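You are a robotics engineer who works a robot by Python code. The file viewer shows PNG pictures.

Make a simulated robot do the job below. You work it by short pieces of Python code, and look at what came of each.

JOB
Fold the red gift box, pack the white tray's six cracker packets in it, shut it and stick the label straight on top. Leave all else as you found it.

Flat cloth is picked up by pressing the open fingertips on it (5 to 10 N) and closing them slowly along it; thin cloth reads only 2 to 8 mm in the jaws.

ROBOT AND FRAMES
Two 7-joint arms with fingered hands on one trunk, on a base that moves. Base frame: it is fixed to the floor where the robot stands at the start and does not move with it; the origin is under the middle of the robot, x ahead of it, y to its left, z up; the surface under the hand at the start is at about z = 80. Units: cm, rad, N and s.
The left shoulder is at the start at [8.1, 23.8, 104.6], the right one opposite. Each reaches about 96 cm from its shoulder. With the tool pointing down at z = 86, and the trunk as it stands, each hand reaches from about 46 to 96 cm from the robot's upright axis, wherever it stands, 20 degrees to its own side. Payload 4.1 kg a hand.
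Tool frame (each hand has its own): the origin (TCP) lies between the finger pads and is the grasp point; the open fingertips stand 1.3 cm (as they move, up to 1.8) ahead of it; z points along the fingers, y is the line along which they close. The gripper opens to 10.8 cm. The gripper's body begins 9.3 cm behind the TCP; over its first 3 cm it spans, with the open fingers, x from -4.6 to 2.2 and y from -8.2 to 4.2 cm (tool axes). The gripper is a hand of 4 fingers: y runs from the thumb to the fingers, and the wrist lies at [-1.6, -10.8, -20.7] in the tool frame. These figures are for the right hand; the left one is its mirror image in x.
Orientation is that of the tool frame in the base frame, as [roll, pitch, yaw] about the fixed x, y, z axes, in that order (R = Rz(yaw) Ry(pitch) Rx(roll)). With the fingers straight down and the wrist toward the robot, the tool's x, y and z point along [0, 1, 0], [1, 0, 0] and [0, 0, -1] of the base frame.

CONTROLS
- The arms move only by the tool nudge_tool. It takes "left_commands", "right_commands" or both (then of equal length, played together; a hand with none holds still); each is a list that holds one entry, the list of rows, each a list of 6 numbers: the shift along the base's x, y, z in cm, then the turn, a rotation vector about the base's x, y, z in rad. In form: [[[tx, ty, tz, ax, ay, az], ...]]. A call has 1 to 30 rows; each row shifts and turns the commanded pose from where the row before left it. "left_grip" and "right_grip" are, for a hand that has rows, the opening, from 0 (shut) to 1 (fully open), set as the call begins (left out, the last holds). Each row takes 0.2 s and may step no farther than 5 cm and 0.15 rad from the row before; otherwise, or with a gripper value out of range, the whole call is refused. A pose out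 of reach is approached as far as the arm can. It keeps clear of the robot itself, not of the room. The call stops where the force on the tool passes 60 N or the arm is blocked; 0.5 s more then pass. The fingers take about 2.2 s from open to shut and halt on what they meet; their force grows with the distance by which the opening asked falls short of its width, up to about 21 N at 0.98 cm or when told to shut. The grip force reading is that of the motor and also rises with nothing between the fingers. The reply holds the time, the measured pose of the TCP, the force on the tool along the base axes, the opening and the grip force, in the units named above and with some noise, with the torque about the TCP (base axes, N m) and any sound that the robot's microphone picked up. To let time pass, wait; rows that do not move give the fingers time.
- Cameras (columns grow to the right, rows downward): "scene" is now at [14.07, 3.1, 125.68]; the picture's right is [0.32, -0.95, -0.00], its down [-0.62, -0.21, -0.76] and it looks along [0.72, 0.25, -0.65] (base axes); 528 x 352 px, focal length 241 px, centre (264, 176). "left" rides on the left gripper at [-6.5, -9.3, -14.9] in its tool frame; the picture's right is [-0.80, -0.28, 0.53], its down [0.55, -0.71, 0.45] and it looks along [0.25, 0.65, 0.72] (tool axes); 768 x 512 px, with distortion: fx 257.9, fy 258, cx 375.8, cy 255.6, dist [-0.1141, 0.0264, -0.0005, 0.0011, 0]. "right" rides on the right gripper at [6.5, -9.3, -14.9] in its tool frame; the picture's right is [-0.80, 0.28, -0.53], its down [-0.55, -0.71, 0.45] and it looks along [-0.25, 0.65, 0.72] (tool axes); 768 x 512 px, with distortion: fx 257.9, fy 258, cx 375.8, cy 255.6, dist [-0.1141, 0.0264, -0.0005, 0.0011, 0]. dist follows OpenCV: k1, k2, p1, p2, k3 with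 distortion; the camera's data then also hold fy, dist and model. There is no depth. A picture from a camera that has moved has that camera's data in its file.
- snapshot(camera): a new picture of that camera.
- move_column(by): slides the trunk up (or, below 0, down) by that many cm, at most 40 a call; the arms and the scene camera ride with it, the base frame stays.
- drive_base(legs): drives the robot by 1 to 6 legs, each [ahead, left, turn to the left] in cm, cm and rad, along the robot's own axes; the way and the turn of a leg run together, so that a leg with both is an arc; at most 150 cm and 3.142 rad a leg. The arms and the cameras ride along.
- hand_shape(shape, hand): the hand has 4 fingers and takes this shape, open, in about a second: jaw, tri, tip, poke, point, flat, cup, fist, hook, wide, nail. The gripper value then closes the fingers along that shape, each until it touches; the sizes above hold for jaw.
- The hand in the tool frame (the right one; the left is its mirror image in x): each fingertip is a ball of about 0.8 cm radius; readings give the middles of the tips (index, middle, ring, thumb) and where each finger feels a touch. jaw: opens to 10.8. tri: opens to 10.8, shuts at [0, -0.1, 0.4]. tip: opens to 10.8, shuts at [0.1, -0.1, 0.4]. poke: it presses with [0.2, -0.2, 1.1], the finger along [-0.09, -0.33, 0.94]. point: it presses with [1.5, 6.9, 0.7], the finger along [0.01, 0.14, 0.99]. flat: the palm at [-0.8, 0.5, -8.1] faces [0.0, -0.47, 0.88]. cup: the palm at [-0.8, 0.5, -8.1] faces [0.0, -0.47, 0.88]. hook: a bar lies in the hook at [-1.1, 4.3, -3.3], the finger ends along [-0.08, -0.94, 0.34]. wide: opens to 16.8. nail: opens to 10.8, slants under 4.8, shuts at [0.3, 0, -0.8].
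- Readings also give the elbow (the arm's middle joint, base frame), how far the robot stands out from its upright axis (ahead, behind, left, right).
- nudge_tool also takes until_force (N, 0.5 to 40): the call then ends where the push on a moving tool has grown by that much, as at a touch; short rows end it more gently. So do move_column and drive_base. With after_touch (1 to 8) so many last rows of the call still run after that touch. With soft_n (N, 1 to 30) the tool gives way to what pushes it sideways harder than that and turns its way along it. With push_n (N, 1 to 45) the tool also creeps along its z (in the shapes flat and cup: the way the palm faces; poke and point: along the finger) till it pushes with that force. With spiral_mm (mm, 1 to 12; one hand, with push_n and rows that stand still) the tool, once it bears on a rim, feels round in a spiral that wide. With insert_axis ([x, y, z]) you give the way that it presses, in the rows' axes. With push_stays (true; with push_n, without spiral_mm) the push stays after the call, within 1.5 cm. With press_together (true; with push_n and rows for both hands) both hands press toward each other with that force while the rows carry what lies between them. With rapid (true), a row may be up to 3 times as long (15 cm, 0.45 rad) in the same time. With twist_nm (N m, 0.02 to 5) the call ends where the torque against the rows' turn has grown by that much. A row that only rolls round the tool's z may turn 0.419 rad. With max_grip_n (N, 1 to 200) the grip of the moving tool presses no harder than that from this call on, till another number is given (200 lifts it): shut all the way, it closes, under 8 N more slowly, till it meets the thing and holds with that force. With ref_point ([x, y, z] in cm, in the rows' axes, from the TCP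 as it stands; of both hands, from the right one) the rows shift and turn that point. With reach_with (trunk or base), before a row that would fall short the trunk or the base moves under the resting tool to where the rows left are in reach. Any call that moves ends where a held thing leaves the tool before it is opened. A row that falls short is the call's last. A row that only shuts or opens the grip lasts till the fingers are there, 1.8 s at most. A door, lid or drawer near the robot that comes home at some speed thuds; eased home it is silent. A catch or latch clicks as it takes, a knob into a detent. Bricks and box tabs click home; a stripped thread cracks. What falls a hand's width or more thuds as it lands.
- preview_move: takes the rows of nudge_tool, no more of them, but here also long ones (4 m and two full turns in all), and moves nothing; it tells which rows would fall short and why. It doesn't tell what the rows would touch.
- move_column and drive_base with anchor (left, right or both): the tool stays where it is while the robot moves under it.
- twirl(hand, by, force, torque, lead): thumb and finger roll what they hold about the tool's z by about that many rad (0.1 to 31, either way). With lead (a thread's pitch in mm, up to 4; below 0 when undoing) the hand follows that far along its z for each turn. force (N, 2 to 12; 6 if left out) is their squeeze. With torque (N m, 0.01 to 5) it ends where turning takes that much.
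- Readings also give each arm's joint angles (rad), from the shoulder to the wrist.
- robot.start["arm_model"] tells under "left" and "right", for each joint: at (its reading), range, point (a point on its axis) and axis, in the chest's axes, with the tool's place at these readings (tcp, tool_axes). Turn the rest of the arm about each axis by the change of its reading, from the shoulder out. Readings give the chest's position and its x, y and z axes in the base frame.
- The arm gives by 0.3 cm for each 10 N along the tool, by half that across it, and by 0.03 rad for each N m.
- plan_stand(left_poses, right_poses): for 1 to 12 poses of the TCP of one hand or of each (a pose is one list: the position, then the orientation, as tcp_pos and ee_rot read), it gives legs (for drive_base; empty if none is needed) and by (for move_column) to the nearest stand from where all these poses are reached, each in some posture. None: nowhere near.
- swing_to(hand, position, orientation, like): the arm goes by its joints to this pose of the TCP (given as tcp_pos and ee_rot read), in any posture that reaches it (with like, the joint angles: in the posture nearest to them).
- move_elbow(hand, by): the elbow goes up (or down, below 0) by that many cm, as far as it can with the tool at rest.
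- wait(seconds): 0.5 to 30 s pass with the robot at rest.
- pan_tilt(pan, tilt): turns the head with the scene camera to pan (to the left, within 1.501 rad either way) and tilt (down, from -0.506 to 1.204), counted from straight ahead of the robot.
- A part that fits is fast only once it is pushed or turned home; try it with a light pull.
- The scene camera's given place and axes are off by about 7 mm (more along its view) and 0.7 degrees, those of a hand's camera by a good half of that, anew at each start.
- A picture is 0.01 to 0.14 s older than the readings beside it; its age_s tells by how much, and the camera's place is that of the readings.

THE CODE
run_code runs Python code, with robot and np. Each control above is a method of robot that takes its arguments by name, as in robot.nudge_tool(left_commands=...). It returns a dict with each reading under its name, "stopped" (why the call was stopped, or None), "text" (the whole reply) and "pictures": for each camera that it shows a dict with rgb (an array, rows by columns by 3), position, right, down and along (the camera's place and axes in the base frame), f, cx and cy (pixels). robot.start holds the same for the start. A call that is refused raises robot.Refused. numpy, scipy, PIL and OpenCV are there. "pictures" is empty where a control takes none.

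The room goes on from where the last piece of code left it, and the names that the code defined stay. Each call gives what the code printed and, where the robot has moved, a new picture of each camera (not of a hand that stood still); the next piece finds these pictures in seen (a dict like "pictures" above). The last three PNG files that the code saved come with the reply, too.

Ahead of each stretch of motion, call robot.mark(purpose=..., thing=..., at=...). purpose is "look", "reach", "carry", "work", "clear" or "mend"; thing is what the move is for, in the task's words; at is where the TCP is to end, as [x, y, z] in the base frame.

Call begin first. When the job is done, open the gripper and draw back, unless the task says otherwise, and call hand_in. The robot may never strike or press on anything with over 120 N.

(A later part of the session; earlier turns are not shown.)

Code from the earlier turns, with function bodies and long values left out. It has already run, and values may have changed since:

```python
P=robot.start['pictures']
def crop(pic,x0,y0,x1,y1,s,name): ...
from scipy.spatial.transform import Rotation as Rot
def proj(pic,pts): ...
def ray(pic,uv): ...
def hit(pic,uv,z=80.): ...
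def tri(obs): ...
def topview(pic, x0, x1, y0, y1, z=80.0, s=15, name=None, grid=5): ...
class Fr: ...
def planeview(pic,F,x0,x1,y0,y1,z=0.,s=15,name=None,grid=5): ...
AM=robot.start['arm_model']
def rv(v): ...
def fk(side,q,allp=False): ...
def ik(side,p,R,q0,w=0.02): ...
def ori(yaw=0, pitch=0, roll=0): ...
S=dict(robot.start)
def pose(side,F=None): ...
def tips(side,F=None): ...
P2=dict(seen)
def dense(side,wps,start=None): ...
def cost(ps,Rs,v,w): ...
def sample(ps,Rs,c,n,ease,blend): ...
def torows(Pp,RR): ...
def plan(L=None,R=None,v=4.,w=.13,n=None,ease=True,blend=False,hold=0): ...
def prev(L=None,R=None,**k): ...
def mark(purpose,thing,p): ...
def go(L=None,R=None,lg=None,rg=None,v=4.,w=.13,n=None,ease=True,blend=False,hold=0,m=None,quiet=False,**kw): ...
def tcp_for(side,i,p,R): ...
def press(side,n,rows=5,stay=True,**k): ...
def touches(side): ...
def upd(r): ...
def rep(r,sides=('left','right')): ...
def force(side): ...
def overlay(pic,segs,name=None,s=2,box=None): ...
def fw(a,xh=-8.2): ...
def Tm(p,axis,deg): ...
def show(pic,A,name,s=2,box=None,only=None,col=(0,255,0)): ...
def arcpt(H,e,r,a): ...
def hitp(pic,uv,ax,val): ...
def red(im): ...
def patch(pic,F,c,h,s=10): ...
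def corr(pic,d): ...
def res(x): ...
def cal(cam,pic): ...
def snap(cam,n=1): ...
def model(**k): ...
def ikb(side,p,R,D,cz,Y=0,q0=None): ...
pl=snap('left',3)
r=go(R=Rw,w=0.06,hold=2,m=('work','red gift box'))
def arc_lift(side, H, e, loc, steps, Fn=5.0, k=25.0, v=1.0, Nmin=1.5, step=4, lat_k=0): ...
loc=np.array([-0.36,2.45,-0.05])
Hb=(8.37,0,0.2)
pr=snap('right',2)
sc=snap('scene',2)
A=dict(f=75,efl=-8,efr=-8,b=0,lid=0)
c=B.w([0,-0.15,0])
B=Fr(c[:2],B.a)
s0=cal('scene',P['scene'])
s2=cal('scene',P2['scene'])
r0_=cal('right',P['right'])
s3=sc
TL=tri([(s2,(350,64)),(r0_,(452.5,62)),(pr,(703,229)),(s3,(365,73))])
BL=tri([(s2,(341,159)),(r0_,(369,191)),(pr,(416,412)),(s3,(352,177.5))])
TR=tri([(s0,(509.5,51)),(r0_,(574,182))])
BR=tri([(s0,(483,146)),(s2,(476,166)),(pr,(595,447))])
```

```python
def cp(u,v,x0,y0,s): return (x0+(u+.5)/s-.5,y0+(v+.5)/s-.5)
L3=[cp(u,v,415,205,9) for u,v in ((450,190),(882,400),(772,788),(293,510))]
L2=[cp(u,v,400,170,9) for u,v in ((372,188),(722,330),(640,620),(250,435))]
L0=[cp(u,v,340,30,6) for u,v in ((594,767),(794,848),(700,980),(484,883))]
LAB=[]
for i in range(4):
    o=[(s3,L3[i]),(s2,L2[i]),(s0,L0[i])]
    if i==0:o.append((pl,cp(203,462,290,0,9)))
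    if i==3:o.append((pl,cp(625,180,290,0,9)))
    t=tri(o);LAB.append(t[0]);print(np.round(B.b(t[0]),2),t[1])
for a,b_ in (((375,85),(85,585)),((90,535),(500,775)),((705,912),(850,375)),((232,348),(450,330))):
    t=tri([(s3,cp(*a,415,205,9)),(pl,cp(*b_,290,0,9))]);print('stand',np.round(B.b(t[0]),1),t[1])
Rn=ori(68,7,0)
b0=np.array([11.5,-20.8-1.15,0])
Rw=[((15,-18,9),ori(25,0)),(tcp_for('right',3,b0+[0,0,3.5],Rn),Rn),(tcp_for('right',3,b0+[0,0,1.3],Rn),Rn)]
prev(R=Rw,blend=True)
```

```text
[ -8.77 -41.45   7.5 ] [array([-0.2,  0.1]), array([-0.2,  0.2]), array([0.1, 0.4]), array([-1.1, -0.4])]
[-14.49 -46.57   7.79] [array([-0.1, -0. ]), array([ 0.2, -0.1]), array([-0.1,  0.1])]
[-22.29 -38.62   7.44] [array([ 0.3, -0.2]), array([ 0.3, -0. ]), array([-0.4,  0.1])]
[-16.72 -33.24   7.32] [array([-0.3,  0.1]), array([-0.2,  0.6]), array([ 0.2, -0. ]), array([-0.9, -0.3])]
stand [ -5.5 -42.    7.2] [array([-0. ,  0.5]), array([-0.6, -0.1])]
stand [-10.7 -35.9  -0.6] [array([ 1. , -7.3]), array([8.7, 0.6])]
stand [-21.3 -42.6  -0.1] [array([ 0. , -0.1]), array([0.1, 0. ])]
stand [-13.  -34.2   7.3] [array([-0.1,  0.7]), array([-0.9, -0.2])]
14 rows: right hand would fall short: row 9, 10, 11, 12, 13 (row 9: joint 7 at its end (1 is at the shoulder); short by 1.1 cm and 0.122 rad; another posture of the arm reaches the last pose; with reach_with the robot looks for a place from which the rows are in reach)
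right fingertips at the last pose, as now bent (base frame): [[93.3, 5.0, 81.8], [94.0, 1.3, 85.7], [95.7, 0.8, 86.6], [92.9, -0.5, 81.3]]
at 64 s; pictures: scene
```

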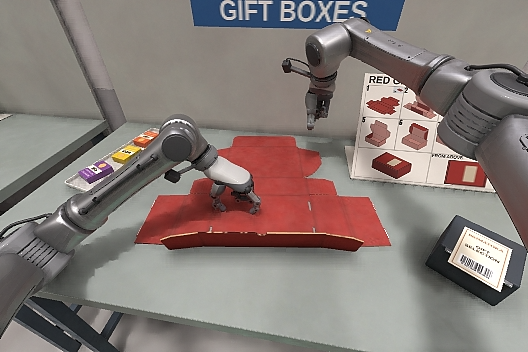

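```python
def chest():
    return np.array(S['chest position']),np.array(S['chest axes']).T
def to_chest(p,R):
    c,C=chest();return C.T@(B.w(p)-c),C.T@B.R@R
def from_chest(P_):
    c,C=chest();return B.b(np.asarray(P_)@C.T+c)
print(S['chest axes'])
def ikw(side,p,R,q0,w=0.02): return ik(side,*to_chest(p,R),np.array(q0,float),w)
q=np.array(S['right_joint angles']);print(from_chest(fk('right',q)[0]),pose('right')[0])
Rt=ori(60,7,0);pt=np.array([8,-20,14.])
sols=[]
for q0 in ([0.9,0.66,-0.6,1.6,1.5,-1.5,-0.2],[1.5,0.7,-1.2,1.5,1.2,-1.2,0.3],[1.2,0.7,-0.9,1.5,1.4,-1.3,0]):
    qq,e=ikw('right',pt,Rt,q0);pp,RR,J=fk('right',qq,True);print(np.round(qq,2),round(e,2),'elbow',np.round(from_chest(J[3]),1));sols.append(qq)
qt=sols[2]
for f in np.linspace(0,1,9):
    pp,RR,J=fk('right',q+(qt-q)*f,True);print(round(f,2),'tcp',np.round(from_chest(pp),1),'cam',np.round(from_chest(pp+RR@[6.5,-9.3,-14.9]),1),'wrist',np.round(from_chest(J[5]),1))
for p_,R_ in (((11.5,-19.5,0.3),ori(68,7)),((11.5,-4,0.5),ori(68,0)),((0,-27,0.3),ori(68,7)),((0,-27,0.3),ori(90,7)),((0,-13,3),ori(90,0)),((-11,-18,5),ori(0,0)),((-5,-8,5),ori(120,0)),((2,-7,1),ori(90,0))):
    qq,e=ikw('right',np.array(p_),R_,qt);pp,RR,J=fk('right',qq,True);print(p_,np.round(qq,2),round(e,2),'elbow',np.round(from_chest(J[3]),1))
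```

```text
[[0.9592, 0.2828, -0.003], [-0.2828, 0.9592, -0.0003], [0.0028, 0.0012, 1.0]]
[ 24.22057024 -14.32411381  12.88825489] [ 24.57937309 -14.35949388  12.51      ]
[ 0.87  0.91 -0.31  1.96  1.48 -1.45 -0.06] 0.0 elbow [-20.2 -49.1  13.9]
[ 1.17  1.25 -0.87  1.98  1.72 -0.99 -0.07] 0.0 elbow [-23.2 -54.1  27.2]
[ 0.99  1.11 -0.57  1.97  1.61 -1.2  -0.05] 0.0 elbow [-22.  -52.7  20.7]
0.0 tcp [ 24.2 -14.3  12.9] cam [20.7 -6.4 29.5] wrist [ 17.9 -14.1  35.4]
0.12 tcp [22.6 -1.7 19.2] cam [19.1 -6.  37.1] wrist [ 15.5 -15.4  36.8]
0.25 tcp [21.1  3.1 32. ] cam [ 19.  -11.5  43.5] wrist [ 13.4 -18.1  38.3]
0.38 tcp [22.5 -1.4 44. ] cam [ 20.1 -20.   44.8] wrist [ 11.8 -21.7  39.4]
0.5 tcp [ 26.5 -11.   48.6] cam [ 20.5 -26.8  40.5] wrist [ 10.5 -25.5  39.6]
0.62 tcp [ 30.2 -19.5  44. ] cam [ 18.1 -29.5  33.8] wrist [  9.3 -28.9  38.8]
0.75 tcp [ 29.4 -23.   33.3] cam [ 12.3 -28.9  28.6] wrist [  7.9 -31.2  37.3]
0.88 tcp [ 21.9 -22.   21.9] cam [  4.6 -27.3  26.7] wrist [  5.8 -32.3  35.4]
1.0 tcp [  8. -20.  14.] cam [ -3.1 -26.3  27.7] wrist [  2.8 -32.3  33.2]
(11.5, -19.5, 0.3) [ 0.87  0.96 -0.67  1.77  1.57 -1.11 -0.4 ] 0.0 elbow [-21.1 -49.9  13.9]
(11.5, -4, 0.5) [ 1.07  0.69 -0.88  1.74  1.32 -1.17 -0.06] 0.0 elbow [-13.5 -39.7  14.3]
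(0, -27, 0.3) [ 0.59  1.29 -0.54  2.11  1.7  -0.98 -0.41] 0.0 elbow [-32.4 -58.5  17.6]
(0, -27, 0.3) [ 0.68  1.17 -0.5   1.92  1.94 -1.28 -0.85] 0.0 elbow [-28.6 -56.2  15.6]
(0, -13, 3) [ 0.93  0.96 -0.71  2.06  1.68 -1.29 -0.41] 0.0 elbow [-19.9 -49.4  15.6]
(-11, -18, 5) [ 0.81  0.86 -0.64  2.48  1.   -1.98  1.36] 6.62 elbow [-20.9 -47.9  10.2]
(-5, -8, 5) [ 1.03  0.81 -0.7   2.03  1.89 -1.51 -0.73] 0.0 elbow [-15.8 -44.3  15.4]
(2, -7, 1) [ 0.99  0.82 -0.81  1.97  1.57 -1.26 -0.36] 0.0 elbow [-16.5 -44.7  14.2]
at 64 s; pictures: none, as the robot has not moved
```

```python
rng=np.random.default_rng(0)
def family(side,p,R,dz=0,n=40):
    rg=np.array(AM[side]['range']);out=[]
    for i in range(n):
        qq,e=ikw(side,np.array(p,float)-[0,0,dz],R,rng.uniform(rg[:,0],rg[:,1]),w=0.001)
        if e<0.05:
            J=fk(side,qq,True)[2];out.append(np.r_[qq,from_chest(J[3])+[0,0,dz]])
    out=np.array(out)
    return out[np.lexsort((out[:,9],out[:,5]>0))] if len(out) else out
for p_,R_ in (((11.5,-19.5,0.3),ori(68,7)),((0,-13,3),ori(90,0))):
    o=family('right',p_,R_,14,50);print(p_);print(np.round(o[o[:,0]>0],2))
```

```text
(11.5, -19.5, 0.3)
[[  0.55   0.29  -0.01   1.57   0.96  -1.6   -0.81 -24.6  -32.45   8.95]
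 [  0.57   0.55  -0.31   1.6    1.2   -1.33  -0.67 -24.63 -40.61  12.63]
 [  0.57   0.56  -0.33   1.6    1.22  -1.32  -0.66 -24.58 -41.06  12.96]
 [  0.58   0.6   -0.38   1.6    1.25  -1.28  -0.65 -24.46 -42.05  13.76]
 [  0.72   0.84  -0.74   1.62   1.48  -0.96  -0.58 -22.74 -47.72  21.23]
 [  0.88   0.95  -1.04   1.63   1.64  -0.75  -0.57 -20.9  -49.42  27.11]
 [  1.55  -0.18   2.1    1.25  -0.82  -1.63  -2.09 -11.18  -9.11  33.68]
 [  1.15   1.02  -1.45   1.62   1.92  -0.51  -0.67 -18.05 -48.93  34.63]
 [  1.15   1.02  -1.46   1.62   1.93  -0.5   -0.67 -17.98 -48.88  34.8 ]
 [  1.62  -0.12   2.27   1.23  -0.95  -1.55  -2.15 -10.34 -10.27  36.3 ]
 [  1.22   1.02  -1.55   1.61   2.02  -0.46  -0.72 -17.26 -48.33  36.46]
 [  1.32   1.    -1.69   1.59   2.21  -0.4   -0.85 -16.09 -47.12  38.96]
 [  1.7   -0.02   2.5    1.21  -1.13  -1.42  -2.22  -9.34 -12.62  39.82]
 [  1.65   0.8   -2.27   1.34  -2.83  -0.46  -1.79 -11.47 -38.56  46.21]
 [  1.65   0.8   -2.27   1.34  -2.83  -0.46  -1.79 -11.47 -38.56  46.21]
 [  1.65   0.8   -2.27   1.34  -2.83  -0.46  -1.79 -11.47 -38.56  46.21]
 [  1.65   0.8   -2.27   1.34  -2.83  -0.46  -1.79 -11.47 -38.56  46.21]
 [  1.66   0.79  -2.31   1.32  -2.75  -0.48  -1.84 -11.22 -37.85  46.49]
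 [  1.67   0.78  -2.32   1.32  -2.73  -0.49  -1.86 -11.14 -37.64  46.57]
 [  1.71   0.71  -2.46   1.27  -2.5   -0.56  -2.   -10.39 -35.29  47.28]
 [  1.73   0.68  -2.54   1.25  -2.4   -0.6   -2.06 -10.05 -34.05  47.55]
 [  0.62   0.09   0.53   1.27  -2.54   1.76   1.78 -23.06 -26.04   8.97]
 [  0.61   0.6   -0.31   1.19  -1.77   1.25   2.08 -23.38 -42.03  14.77]
 [  0.62   0.62  -0.34   1.19  -1.74   1.23   2.08 -23.3  -42.45  15.17]
 [  0.68   0.73  -0.57   1.19  -1.55   1.09   2.09 -22.6  -45.11  18.32]
 [  1.06  -0.3    1.52   1.48   2.83   1.93   1.12 -17.47 -10.    18.32]
 [  0.75   0.82  -0.78   1.19  -1.38   0.96   2.08 -21.78 -46.87  21.43]
 [  0.76   0.82  -0.8    1.2   -1.36   0.95   2.08 -21.72 -46.97  21.65]
 [  1.26  -0.32   1.84   1.53   2.6    1.86   0.93 -15.28  -7.84  23.54]
 [  0.88   0.91  -1.1    1.22  -1.11   0.79   2.01 -20.41 -48.36  26.01]
 [  1.35  -0.3    2.     1.55   2.49   1.81   0.84 -14.17  -7.37  26.37]
 [  0.9    0.93  -1.15   1.22  -1.06   0.76   2.   -20.19 -48.49  26.71]
 [  1.04   0.98  -1.44   1.26  -0.79   0.62   1.87 -18.85 -48.73  30.68]
 [  1.08   0.99  -1.54   1.28  -0.69   0.58   1.82 -18.41 -48.65  31.91]
 [  1.15   0.99  -1.67   1.31  -0.53   0.52   1.72 -17.74 -48.38  33.74]
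 [  1.22   1.    -1.8    1.34  -0.37   0.48   1.61 -17.13 -48.    35.38]
 [  1.66  -0.12   2.54   1.59   2.13   1.53   0.58 -10.48  -9.63  37.27]
 [  1.66  -0.12   2.54   1.59   2.13   1.53   0.58 -10.48  -9.63  37.27]
 [  1.33   0.99  -2.     1.4   -0.06   0.41   1.39 -16.07 -47.04  38.1 ]]
(0, -13, 3)
[[  0.47   0.21  -0.12   1.92   1.    -1.94  -0.81 -27.42 -29.64   6.37]
 [  0.49   0.39  -0.27   1.93   1.15  -1.76  -0.71 -26.79 -35.83   8.54]
 [  0.5    0.45  -0.33   1.94   1.19  -1.7   -0.68 -26.48 -37.69   9.57]
 [  0.55   0.61  -0.48   1.95   1.3   -1.51  -0.62 -25.38 -42.36  13.18]
 [  0.76   0.88  -0.85   1.96   1.48  -1.14  -0.56 -22.37 -48.48  22.84]
 [  1.08   1.03  -1.31   1.97   1.65  -0.78  -0.56 -18.99 -49.65  33.29]
 [  1.28   1.04  -1.58   1.97   1.77  -0.61  -0.59 -17.17 -48.43  38.7 ]
 [  1.82  -0.37   2.38   1.56  -1.17  -1.65  -2.49 -15.46  -0.25  39.73]
 [  1.43   1.03  -1.76   1.96   1.89  -0.49  -0.66 -15.93 -46.83  42.27]
 [  1.48   1.02  -1.82   1.96   1.95  -0.45  -0.69 -15.49 -46.11  43.49]
 [  1.77   0.85  -2.18   1.84   2.77  -0.31  -1.34 -12.56 -38.57  50.89]
 [  1.88   0.7   -2.4    1.69  -2.83  -0.41  -1.92 -11.28 -32.85  53.4 ]
 [  1.88   0.7   -2.4    1.69  -2.83  -0.41  -1.92 -11.28 -32.85  53.4 ]
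 [  1.88   0.7   -2.4    1.69  -2.83  -0.41  -1.92 -11.28 -32.85  53.4 ]
 [  1.89   0.69  -2.42   1.68  -2.78  -0.42  -1.96 -11.2  -32.34  53.55]
 [  1.89   0.69  -2.43   1.68  -2.77  -0.42  -1.97 -11.18 -32.2   53.59]
 [  1.9    0.66  -2.46   1.66  -2.69  -0.45  -2.04 -11.05 -31.33  53.83]
 [  1.91   0.65  -2.49   1.65  -2.63  -0.46  -2.08 -10.96 -30.68  53.99]
 [  1.92   0.63  -2.51   1.64  -2.59  -0.48  -2.12 -10.89 -30.13  54.11]
 [  1.93   0.61  -2.54   1.63  -2.54  -0.5   -2.15 -10.82 -29.52  54.23]
 [  0.51   0.38  -0.11   1.56  -2.05   1.75   2.04 -25.85 -35.57   9.1 ]
 [  0.72   0.8   -0.74   1.54  -1.56   1.23   2.16 -22.31 -46.57  20.32]
 [  0.76   0.84  -0.82   1.55  -1.51   1.17   2.16 -21.76 -47.32  22.07]
 [  0.85   0.9   -0.99   1.55  -1.4    1.05   2.15 -20.72 -48.32  25.35]
 [  1.01   0.98  -1.28   1.57  -1.21   0.87   2.09 -19.08 -48.91  30.47]
 [  1.03   0.98  -1.31   1.57  -1.19   0.85   2.08 -18.88 -48.91  31.1 ]
 [  1.12   1.    -1.45   1.58  -1.09   0.77   2.04 -18.14 -48.75  33.38]
 [  1.14   1.01  -1.49   1.58  -1.07   0.75   2.02 -17.94 -48.67  34.01]
 [  1.14   1.01  -1.49   1.58  -1.06   0.74   2.02 -17.92 -48.66  34.08]
 [  1.27   1.02  -1.71   1.6   -0.88   0.63   1.91 -16.81 -47.91  37.51]
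 [  1.37   1.01  -1.88   1.63  -0.71   0.54   1.8  -15.98 -46.99  40.1 ]]
at 64 s; pictures: none, as the robot has not moved
```

```python
mark('reach','red gift box',(24.6,-14.4,26.5))
r=upd(robot.move_column(by=14,anchor='left'));rep(r)
def swing(side,p,R,like=None):
    k={} if like is None else {'like':[float(x) for x in like]}
    r=upd(robot.swing_to(hand=side,position=[float(x) for x in B.w(p)],orientation=[float(x) for x in Rot.from_matrix(B.R@R).as_euler('xyz')],**k));rep(r,(side,));return r
pt=np.array([9,-19.5,19.]);Rt=ori(66,7,0)
qt,e=ikw('right',pt,Rt,[1.0,1.0,-0.6,1.8,1.5,-1.2,-0.3]);print(np.round(qt,2),e,from_chest(fk('right',qt,True)[2][3]))
mark('reach','red gift box',pt)
try: r=swing('right',pt,Rt,qt)
except robot.Refused as ex: print('refused',ex)
```

```text
t 67.1 stopped: None
left p [1.52 6.52 1.18] F [-2.1  2.9 20.9] T [0.2  0.07 0.04] open 6.28 ff 0.1 q [ 0.72  0.6  -0.72  1.84  1.34 -1.34 -0.61]
   tips [[1.25, 2.56, 1.27], [2.53, 6.88, 6.26], [4.3, 7.14, 7.07], [2.09, 10.15, 1.33]] touch [[0.88, 2.5, 0.37], None, None, [1.71, 10.4, 0.33]]
right p [ 24.42 -14.31  26.49] F [-1.1 -0.4 -0.1] T [ 0.03 -0.02 -0.01] open 3.92 ff 0.0 q [ 1.6   0.66 -1.18  0.83 -1.86  1.45 -2.32]
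   tips [[27.1, -15.13, 26.6], [24.82, -15.59, 31.53], [24.17, -17.05, 32.47], [21.93, -13.62, 28.12]] touch None
[ 0.87  1.01 -0.59  1.9   1.57 -1.16 -0.26] 4.487555249560145e-06 [-22.0504835  -51.359532    29.05998693]
t 71.4 stopped: None
right p [  8.91 -19.46  19.06] F [-0.5 -0.2  0.2] T [ 0.01  0.01 -0.03] open 3.92 ff 0.0 q [ 0.85  1.01 -0.58  1.91  1.56 -1.16 -0.26]
   tips [[9.9, -17.05, 20.12], [9.5, -20.79, 24.06], [10.76, -21.87, 24.9], [7.81, -22.23, 19.71]] touch None
at 71 s; pictures: scene, right
```

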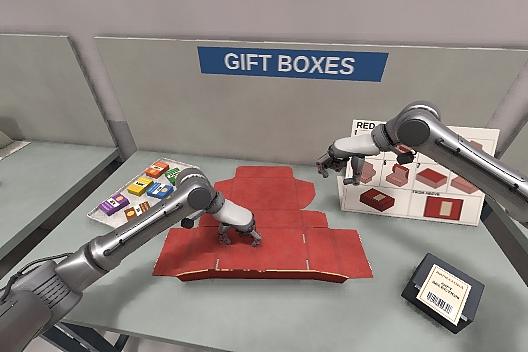

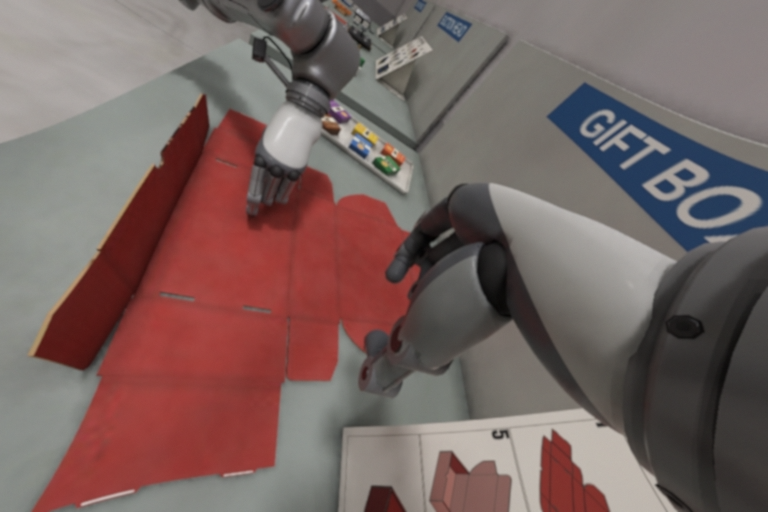

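```python
pr=snap('right',2)
A=dict(f=75,efl=-8,efr=-8,b=0,lid=2.5)
show(pr,A,'a.png',box=(0,60,450,512),s=3)
planeview(pr,B,-12,25,-32,5,s=28,name='b.png',z=0.2)
```

```text
at 71 s; pictures: a.png, b.png
```

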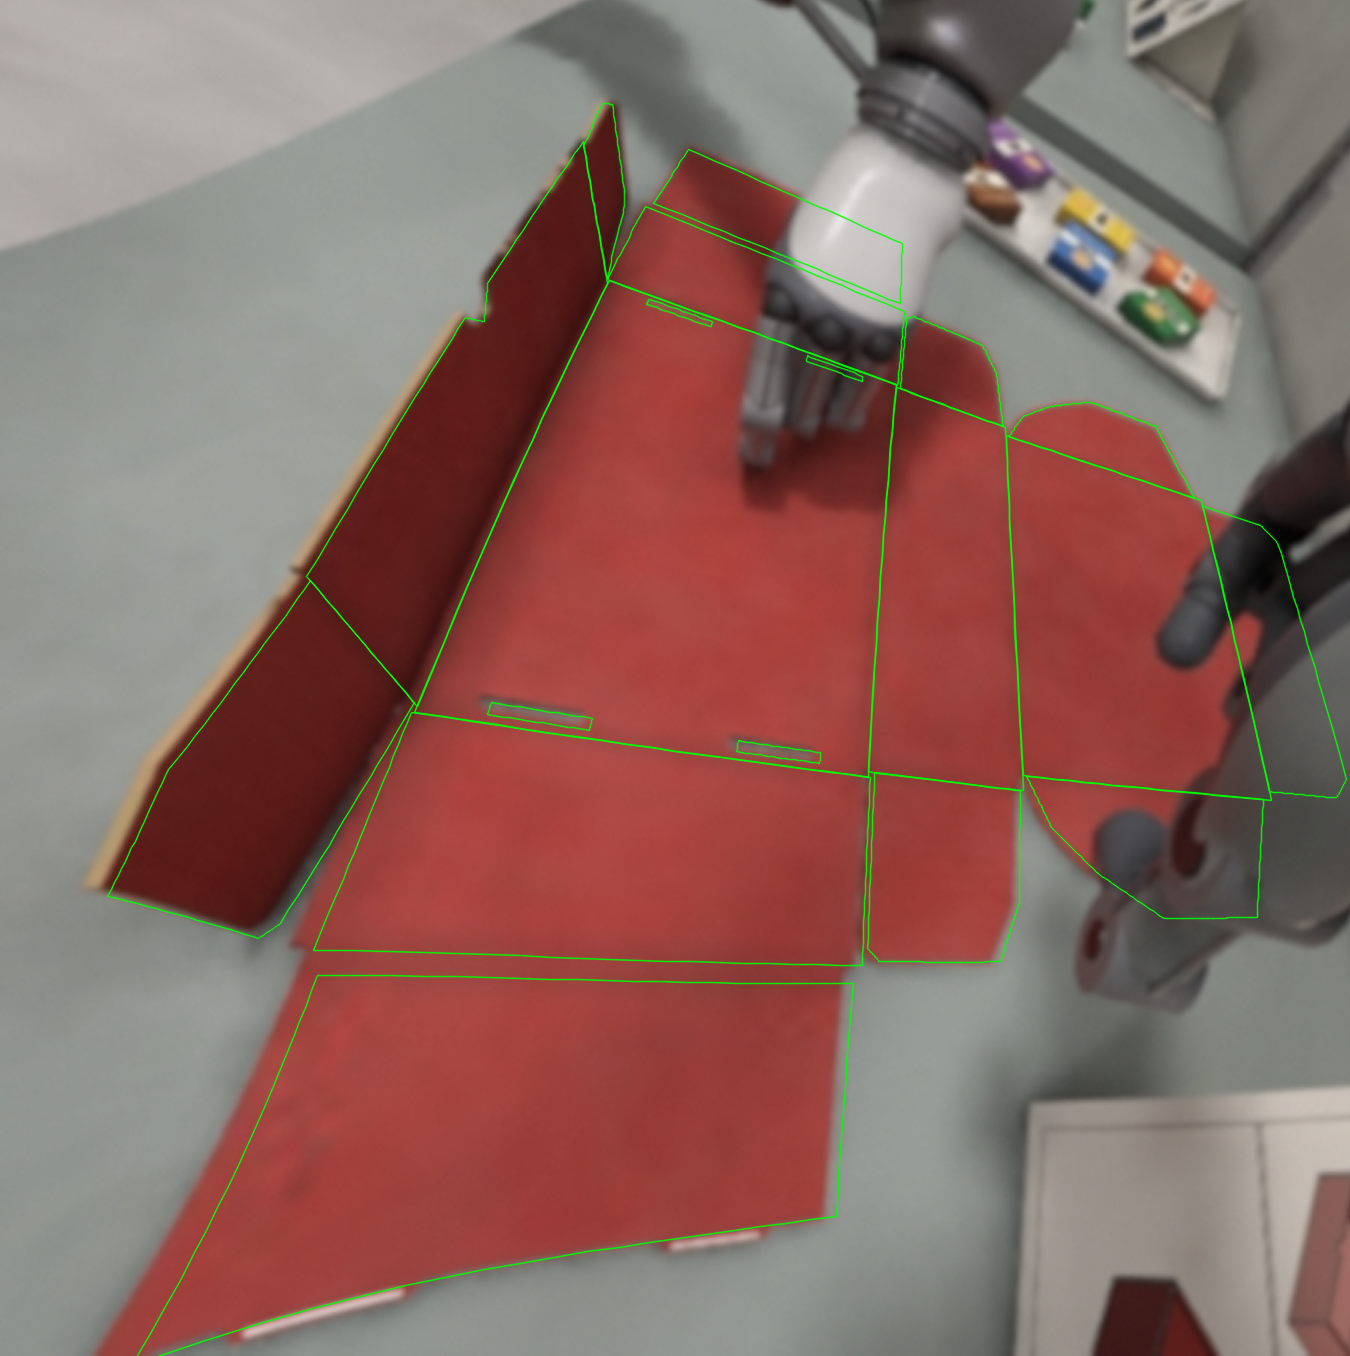

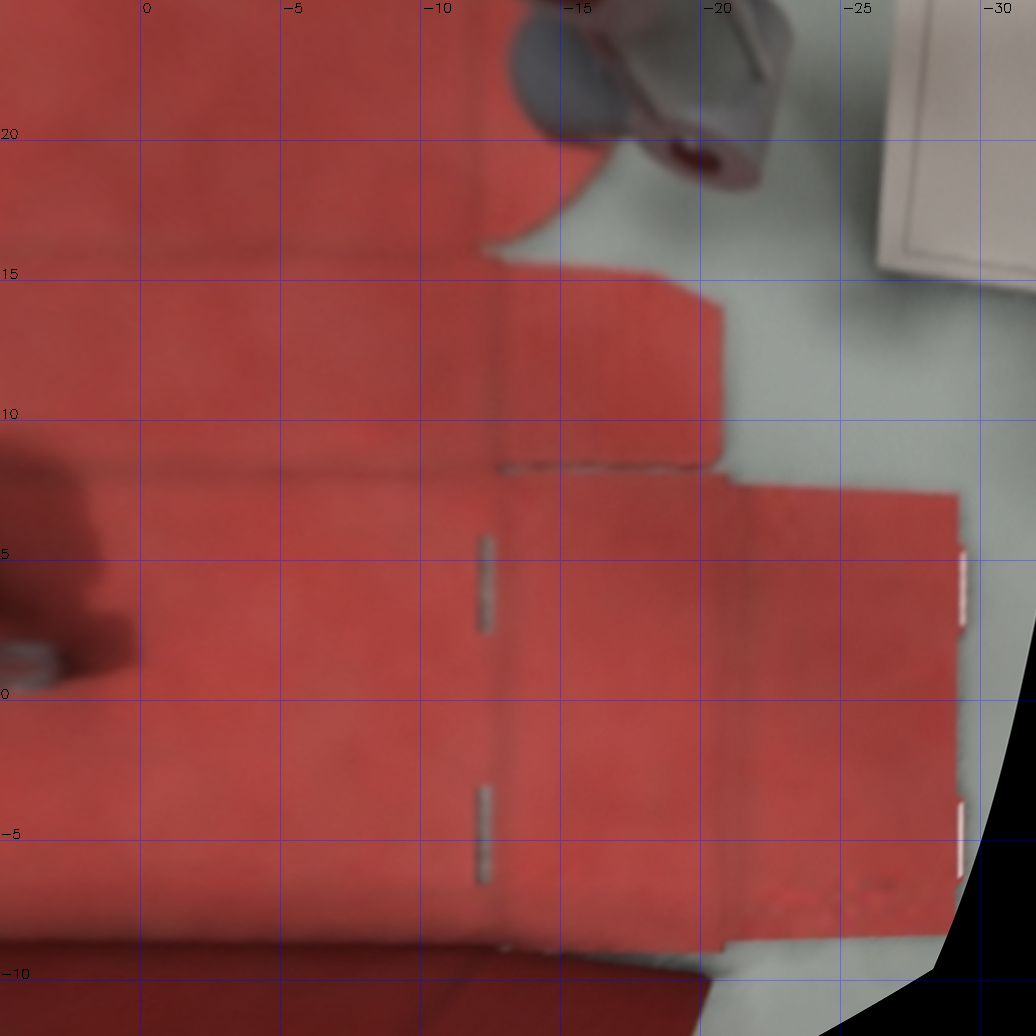

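```python
def shiftB(dx,dy,da=0):
    global B
    c=B.w([dx,dy,0]);B=Fr(c[:2],B.a+np.radians(da))
shiftB(-0.17,0.05,-0.5)
def nail_in(side,edge,e,Rn,via=(),F=6.5,g=None):
    K=side[0].upper();edge=np.array(edge,float);e=np.array(e,float);b0=edge+1.15*e
    tip=np.array([-0.08 if side=='right' else 0.08,-2.89,-0.93])
    wp=list(via)+[(b0+[0,0,3.5]-Rn@tip,Rn),(b0+[0,0,1.3]-Rn@tip,Rn)]
    kw={} if g is None else {side[0]+'g':g}
    r=go(**{K:wp},v=3.5,blend=True,m=('reach','red gift box',side),**kw)
    if r['stopped']: return False
    p,R=pose(side);r=go(**{K:[(p+[0,0,-1.0],None)]},v=0.15,ease=False,until_force=2.0)
    if not r['stopped']: return False
    p,R=pose(side);r=go(**{K:[(p-1.5*e,None)]},v=0.15,ease=False,until_force=F,m=('work','red gift box',side))
    t=S.get(side+'_touch');print(t,S[side+'_fingertips'][3],np.array(t[3])-S[side+'_fingertips'][3] if t and t[3] else None)
    return bool(r['stopped'])
ok=nail_in('right',(11,-20.8,0),(0,-1,0),ori(79,7,5))
print(S['right_elbow'])
```

```text
t 73.2 stopped: None
right p [ 11.41 -19.06   0.67] F [ 0.8 -0.  -0.8] T [ 0.   -0.02 -0.02] open 3.92 ff 0.1 q [ 0.77  0.77 -0.68  1.47  1.65 -1.18 -0.8 ]
   tips [[11.94, -16.51, 1.73], [12.69, -20.31, 5.57], [14.22, -21.11, 6.26], [10.99, -22.02, 1.31]] touch None
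t 74.5 stopped: stopped in row 4 (right hand): the force on the tool changed by as much as was asked; the commanded pose now lies on the row's line, as far along as the tool got
right p [ 11.63 -19.06   0.33] F [-0.4  0.2  0.9] T [-0.06  0.03  0.  ] open 3.92 ff 0.0 q [ 0.78  0.76 -0.68  1.46  1.65 -1.18 -0.82]
   tips [[12.14, -16.51, 1.39], [12.9, -20.3, 5.23], [14.43, -21.08, 5.93], [11.2, -21.97, 0.93]] touch [None, None, None, [10.71, -21.43, -0.08]]
t 77.2 stopped: stopped in row 10 (right hand): the force on the tool changed by as much as was asked; the commanded pose now lies on the row's line, as far along as the tool got
right p [ 11.59 -18.21   0.47] F [-1.6 -6.2 -0.1] T [-0.01  0.03  0.03] open 4.14 ff 0.2 q [ 0.78  0.75 -0.69  1.47  1.63 -1.17 -0.8 ]
   tips [[12.09, -15.65, 1.52], [12.86, -19.42, 5.38], [14.39, -20.2, 6.09], [11.07, -21.27, 0.91]] touch [None, None, None, [10.81, -20.79, 0.18]]
[None, None, None, [0.25, -2.7, -0.01]] [-0.03, -3.03, -0.81] [0.28 0.33 0.8 ]
[69.18, -31.22, 101.22]
at 77 s; pictures: scene, right
```

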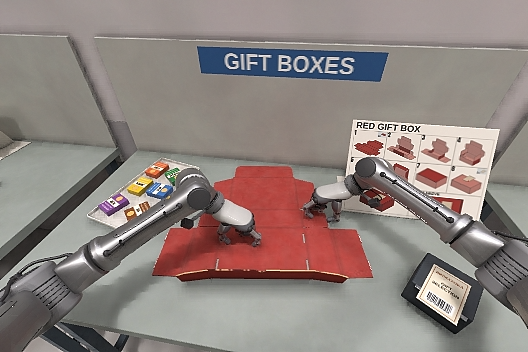

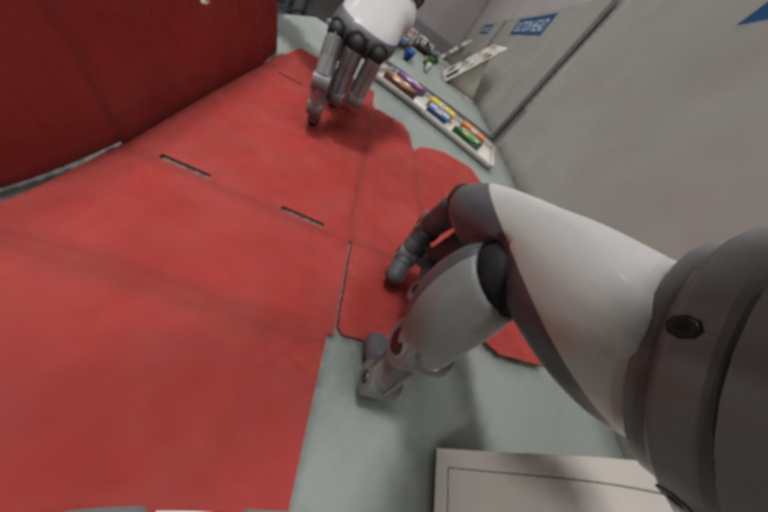

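```python
loc=np.array([0.1,-2.6,-0.05])
ok=arc_lift('right',(11,-12.8,0.15),(0,-1,0),loc,[(15,-0.05,None),(38,-0.05,None),(60,-0.05,None),(82,-0.05,None)],Fn=7.5,v=0.8,k=30)
```

```text
angle 0.5 r 7.93 N 6.2 Ft 0.2 lat -1.6 [None, None, None, [10.81, -20.79, 0.18]]
angle 13.6 r 7.97 N 9.7 Ft 0.7 lat 2.7 [None, None, None, [10.59, -20.48, 1.91]]
angle 39.9 r 8.32 N 12.9 Ft 0.5 lat 1.2 [None, None, None, [10.78, -18.95, 5.36]]
angle 62.4 r 8.15 N 5.9 Ft 1.2 lat 3.1 [None, None, None, [10.72, -16.5, 7.19]]
t 84.4 stopped: None
right p [ 11.74 -11.28   8.42] F [ 1.9 -1.9  7. ] T [-0.16  0.05  0.05] open 3.77 ff 0.0 q [ 0.89  0.72 -0.7   1.6   1.58 -1.2  -0.56]
   tips [[12.25, -8.72, 9.46], [13.01, -12.49, 13.33], [14.54, -13.27, 14.04], [11.34, -14.05, 8.89]] touch [None, None, None, [10.94, -13.46, 8.11]]
at 84 s; pictures: scene, right
```

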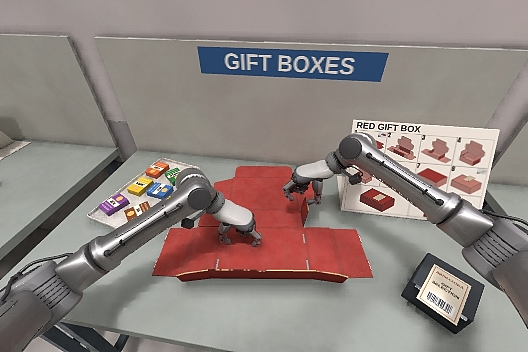

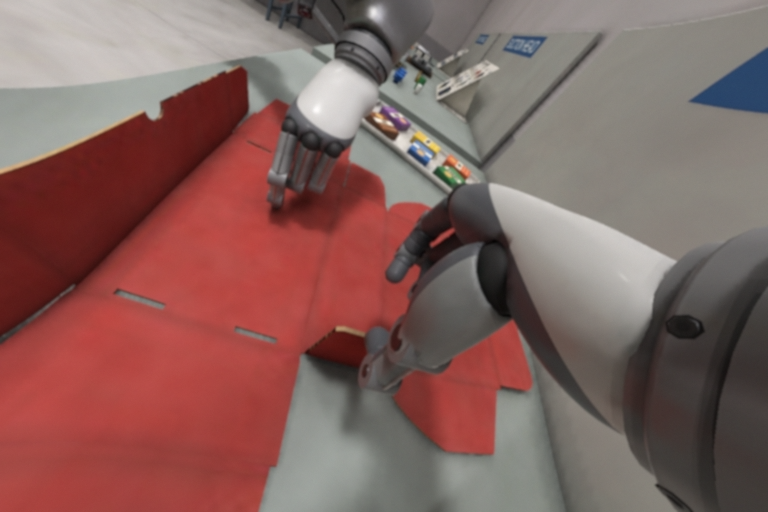

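```python
p,Rn=pose('right')
H=(11.2,-12.8,0.15);e=(0,-1,0)
bp=[(11.2,-16.5,9.0),(11.2,-19.8,7.3),(11.2,-21.5,4.6),(11.2,-20.9,2.8)]+[arcpt(H,e,rr,a) for rr,a in ((7.4,22),(7.2,34),(7.0,48),(6.8,62),(6.8,76),(6.8,90),(6.8,104),(6.8,118),(6.8,130),(6.8,140))]
wp=[(tcp_for('right',3,b,Rn),Rn) for b in bp]
r=go(R=wp,v=1.6,m=('work','red gift box'))
wp=[(tcp_for('right',3,arcpt(H,e,6.9,a),Rn),Rn) for a in (150,158,166)]
r=go(R=wp,v=0.5,ease=False,until_force=6)
```

```text
t 88.5 stopped: None
right p [11.29 -4.9   3.79] F [ 0.1 -0.3  0.5] T [-0.02  0.02  0.01] open 4.0 ff 0.0 q [ 0.88  0.59 -0.78  1.54  1.47 -1.12 -0.52]
   tips [[11.8, -2.34, 4.83], [12.55, -6.11, 8.7], [14.09, -6.89, 9.41], [10.87, -7.8, 4.27]] touch [None, None, None, [10.41, -7.22, 3.5]]
t 90.7 stopped: stopped in row 7 (right hand): the force on the tool changed by as much as was asked; the commanded pose now lies on the row's line, as far along as the tool got
right p [11.81 -3.3   1.6 ] F [-1.1 -1.3  2.9] T [-0.05  0.04  0.  ] open 3.93 ff 0.1 q [ 0.88  0.54 -0.8   1.48  1.44 -1.1  -0.54]
   tips [[12.32, -0.74, 2.64], [13.09, -4.51, 6.51], [14.62, -5.28, 7.22], [11.4, -6.2, 2.08]] touch [None, None, None, [10.86, -5.62, 1.35]]
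at 91 s; pictures: scene, right
```

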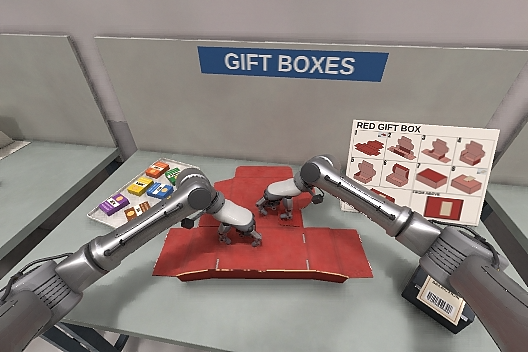

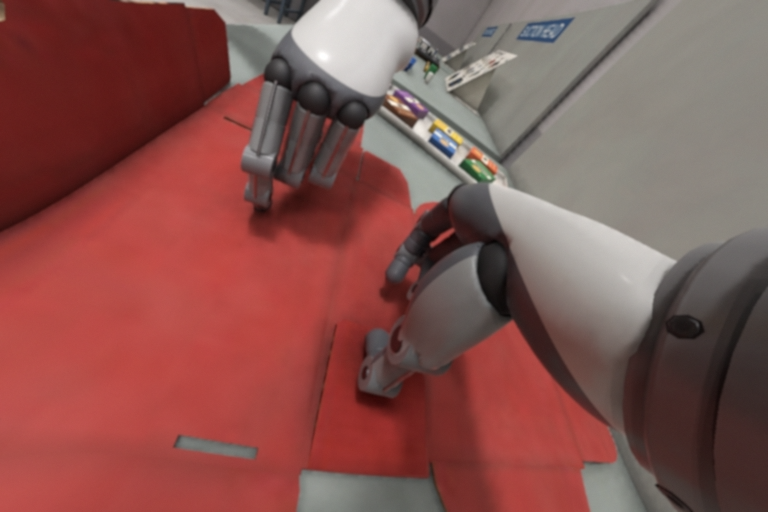

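```python
p,Rn=pose('right')
wp=[(tcp_for('right',3,arcpt(H,e,rr,a),Rn),Rn) for rr,a in ((7,150),(7.1,132),(7.3,114),(7.6,96),(8.2,80))]
R2=ori(88,25,0);TH8=np.array([-0.5,-4.85,-0.05])
wp+=[(np.array([7,-16.5,11])-ori(82,12,3)@TH8*0.6,ori(82,12,3)),(np.array([-8,-20,11])-R2@TH8,R2),(np.array([-12.6,-19.6,9.5])-R2@TH8,R2)]
prev(R=wp,v=2.5)
r=go(R=wp[:5],v=2.0,m=('clear','red gift box'),quiet=True)
r=go(R=wp[5:],v=3.5,rg=0.75,blend=True,m=('reach','red gift box'))
print(S['right_fingertips'],S['right_elbow'])
pr=snap('right',2);pl=snap('left',2);sc=snap('scene',2)
A=dict(f=75,efl=-8,efr=-8,b=0,lid=2.5,ebr=90)
show(pr,A,'a.png');show(sc,A,'b.png',s=6,box=(200,170,400,300))
```

```text
17 rows: every row is in reach
right fingertips at the last pose, as now bent (base frame): [[66.7, 1.3, 93.2], [68.8, -3.0, 95.9], [70.6, -3.3, 96.6], [68.1, -3.6, 91.1]]
t 94.9 stopped: None
right p [-12.99 -15.07  11.47] F [-0.3 -0.1 -0.1] T [-0.03 -0.02  0.01] open 7.84 ff 0.1 q [ 0.25  1.07 -0.34  2.39  1.78 -0.94 -0.66]
   tips [[-12.89, -10.57, 13.17], [-12.01, -17.59, 15.93], [-10.45, -18.36, 16.58], [-12.69, -19.39, 9.17]] touch None
[[0.05, 4.8, 0.37], [-1.07, -0.36, -5.09], [-2.66, -0.73, -5.98], [-0.44, -4.88, 0.25]] [55.29, -47.38, 100.7]
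at 95 s; pictures: scene, right, a.png, b.png
```

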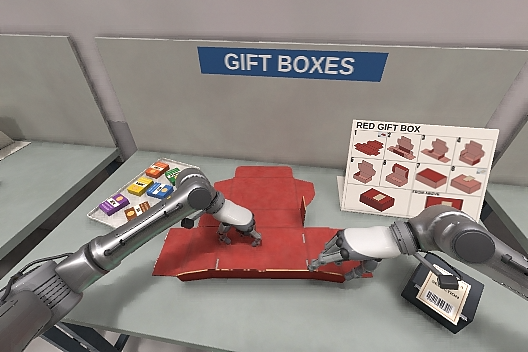

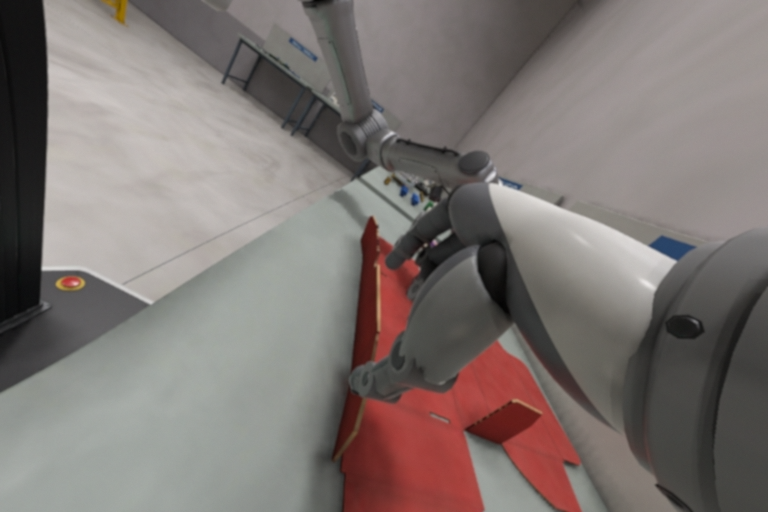

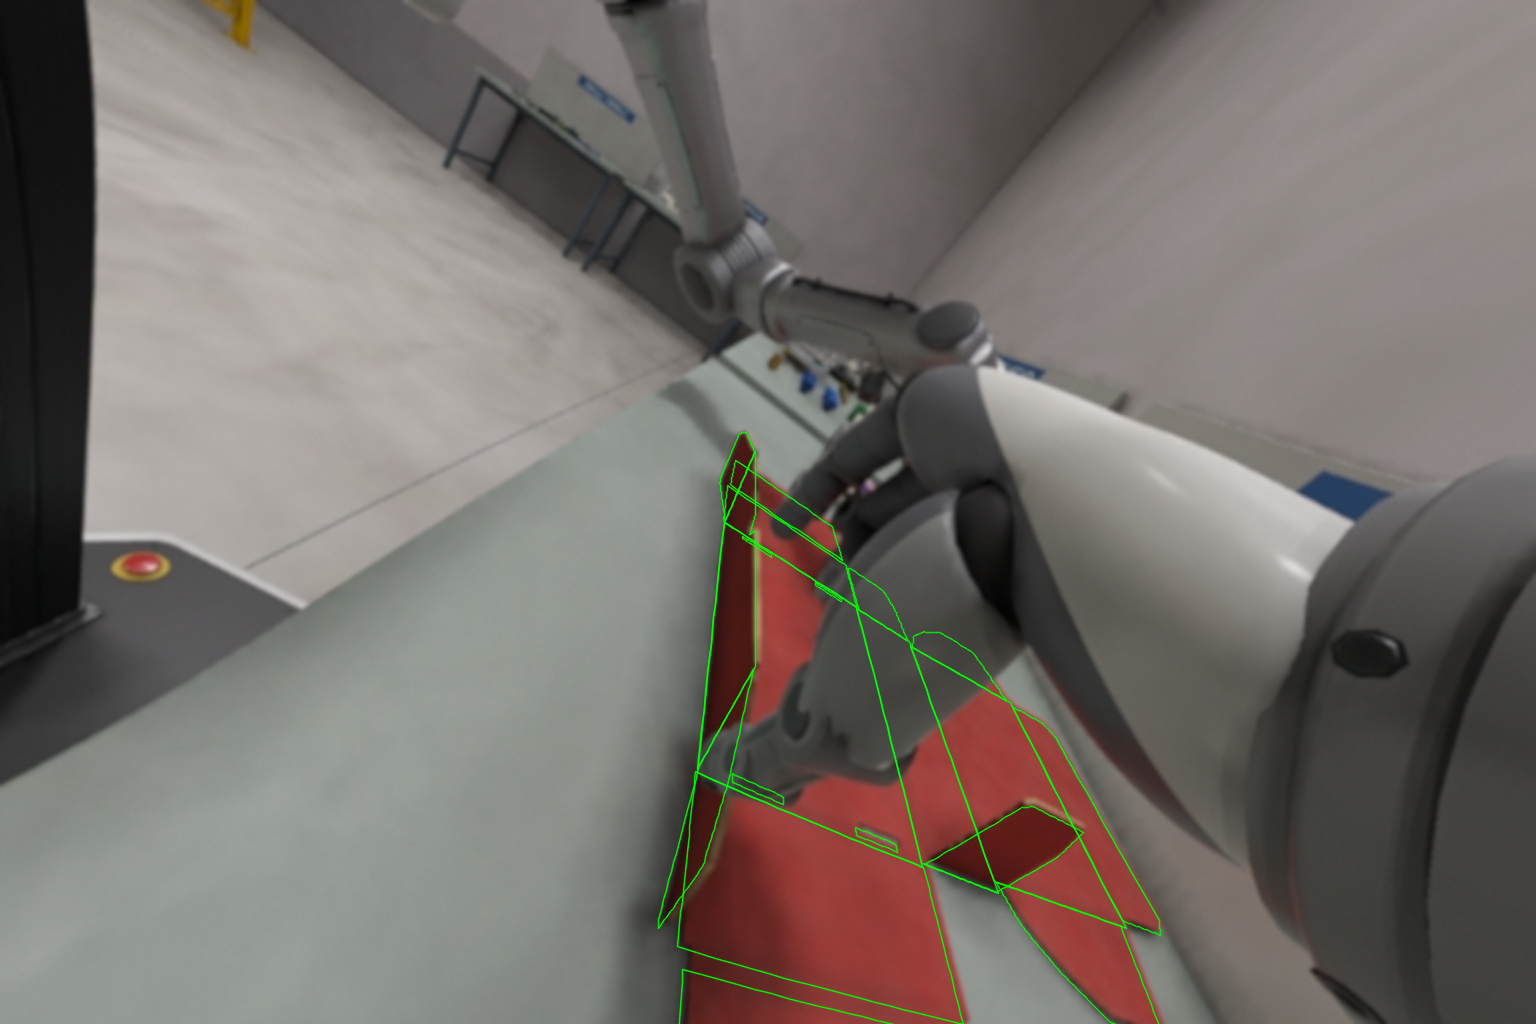

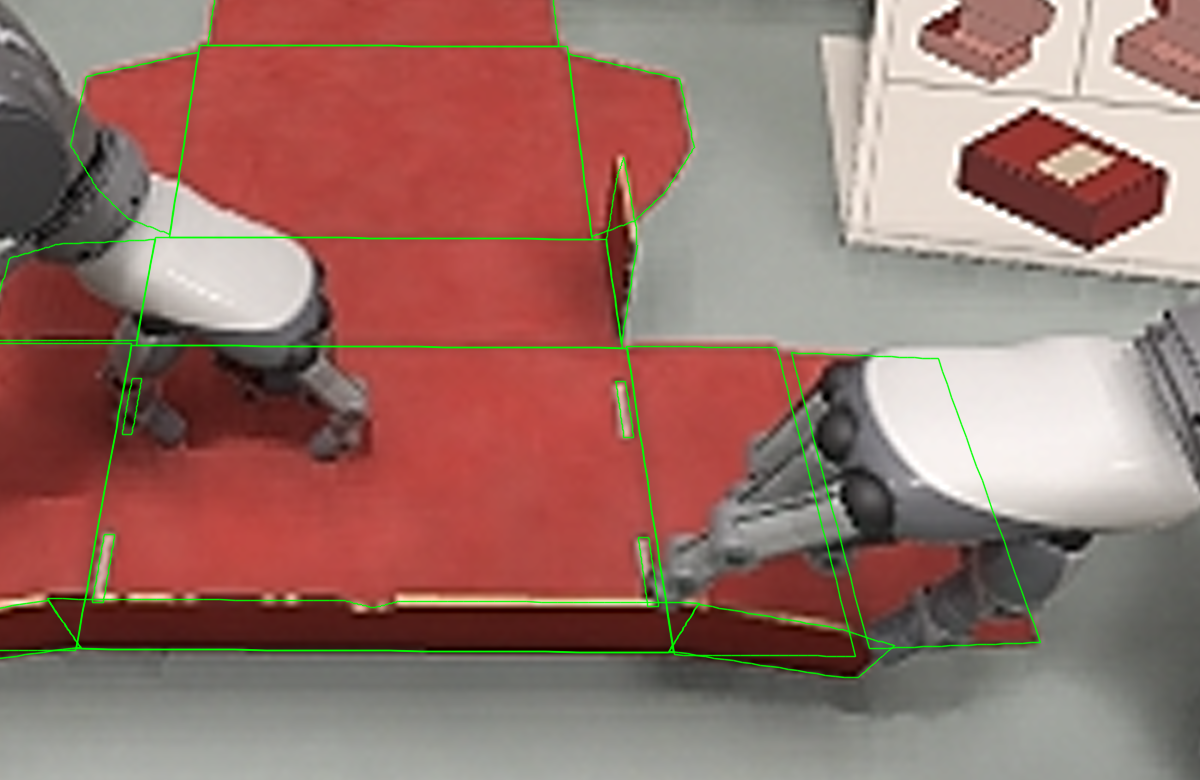

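```python
def earpt(s,a,f=75,h=4.6,r=6.2,off=0.9):
    w_=np.array([-np.cos(np.radians(f)),0,np.sin(np.radians(f))]);n=np.array([np.sin(np.radians(f)),0,np.cos(np.radians(f))]);y=np.array([0,s,0.]);a=np.radians(a)
    d=np.cos(a)*y+np.sin(a)*n;m=np.sin(a)*y-np.cos(a)*n
    return np.array([-8.37,s*12.8,0.15])+h*w_+r*d+off*m
p,R2=pose('right');R3=ori(98,22,0)
seq=[(-15,R2),(0,R2)]+[(a,R2) for a in (18,36,54,72,90)]+[(a,R3) for a in (108,126,144,158,168)]
bp=[earpt(-1,a,h=4.6+0.4*(a>100)) for a,_ in seq];print(np.round(bp,1))
wp=[(tcp_for('right',3,b,R_),R_) for b,(a,R_) in zip(bp,seq)]
prev(R=wp,v=1.6)
r=go(R=wp,v=1.6,hold=2,m=('work','red gift box'))
pr=snap('right',2);pl=snap('left',2)
A=dict(f=70,efl=-8,efr=160,b=0,lid=2.5,ebr=90)
show(pl,A,'a.png',box=(200,0,600,260),s=3,only=['front','efr'])
```

```text
[[-12.  -18.6   4. ]
 [-10.4 -19.    4.4]
 [ -8.5 -19.    4.9]
 [ -6.7 -18.3   5.3]
 [ -5.2 -17.2   5.8]
 [ -4.1 -15.6   6. ]
 [ -3.6 -13.7   6.2]
 [ -3.7 -11.7   6.6]
 [ -4.3  -9.9   6.4]
 [ -5.4  -8.3   6.1]
 [ -6.6  -7.4   5.8]
 [ -7.6  -6.9   5.5]]
17 rows: every row is in reach
right fingertips at the last pose, as now bent (base frame): [[66.2, 16.7, 89.0], [69.9, 10.8, 92.2], [71.7, 11.0, 92.9], [70.3, 8.6, 85.6]]
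t 98.8 stopped: None
right p [-8.69 -2.5   7.57] F [ 1.  -0.2  0.8] T [-0.03 -0.01  0.02] open 7.88 ff 0.1 q [ 0.57  0.74 -0.67  2.17  1.57 -1.05 -0.6 ]
   tips [[-9.37, 2.04, 9.02], [-7.29, -4.57, 12.15], [-5.61, -5.02, 12.82], [-7.65, -6.76, 5.52]] touch [None, None, None, [-8.27, -6.52, 5.13]]
at 99 s; pictures: scene, right, a.png
```

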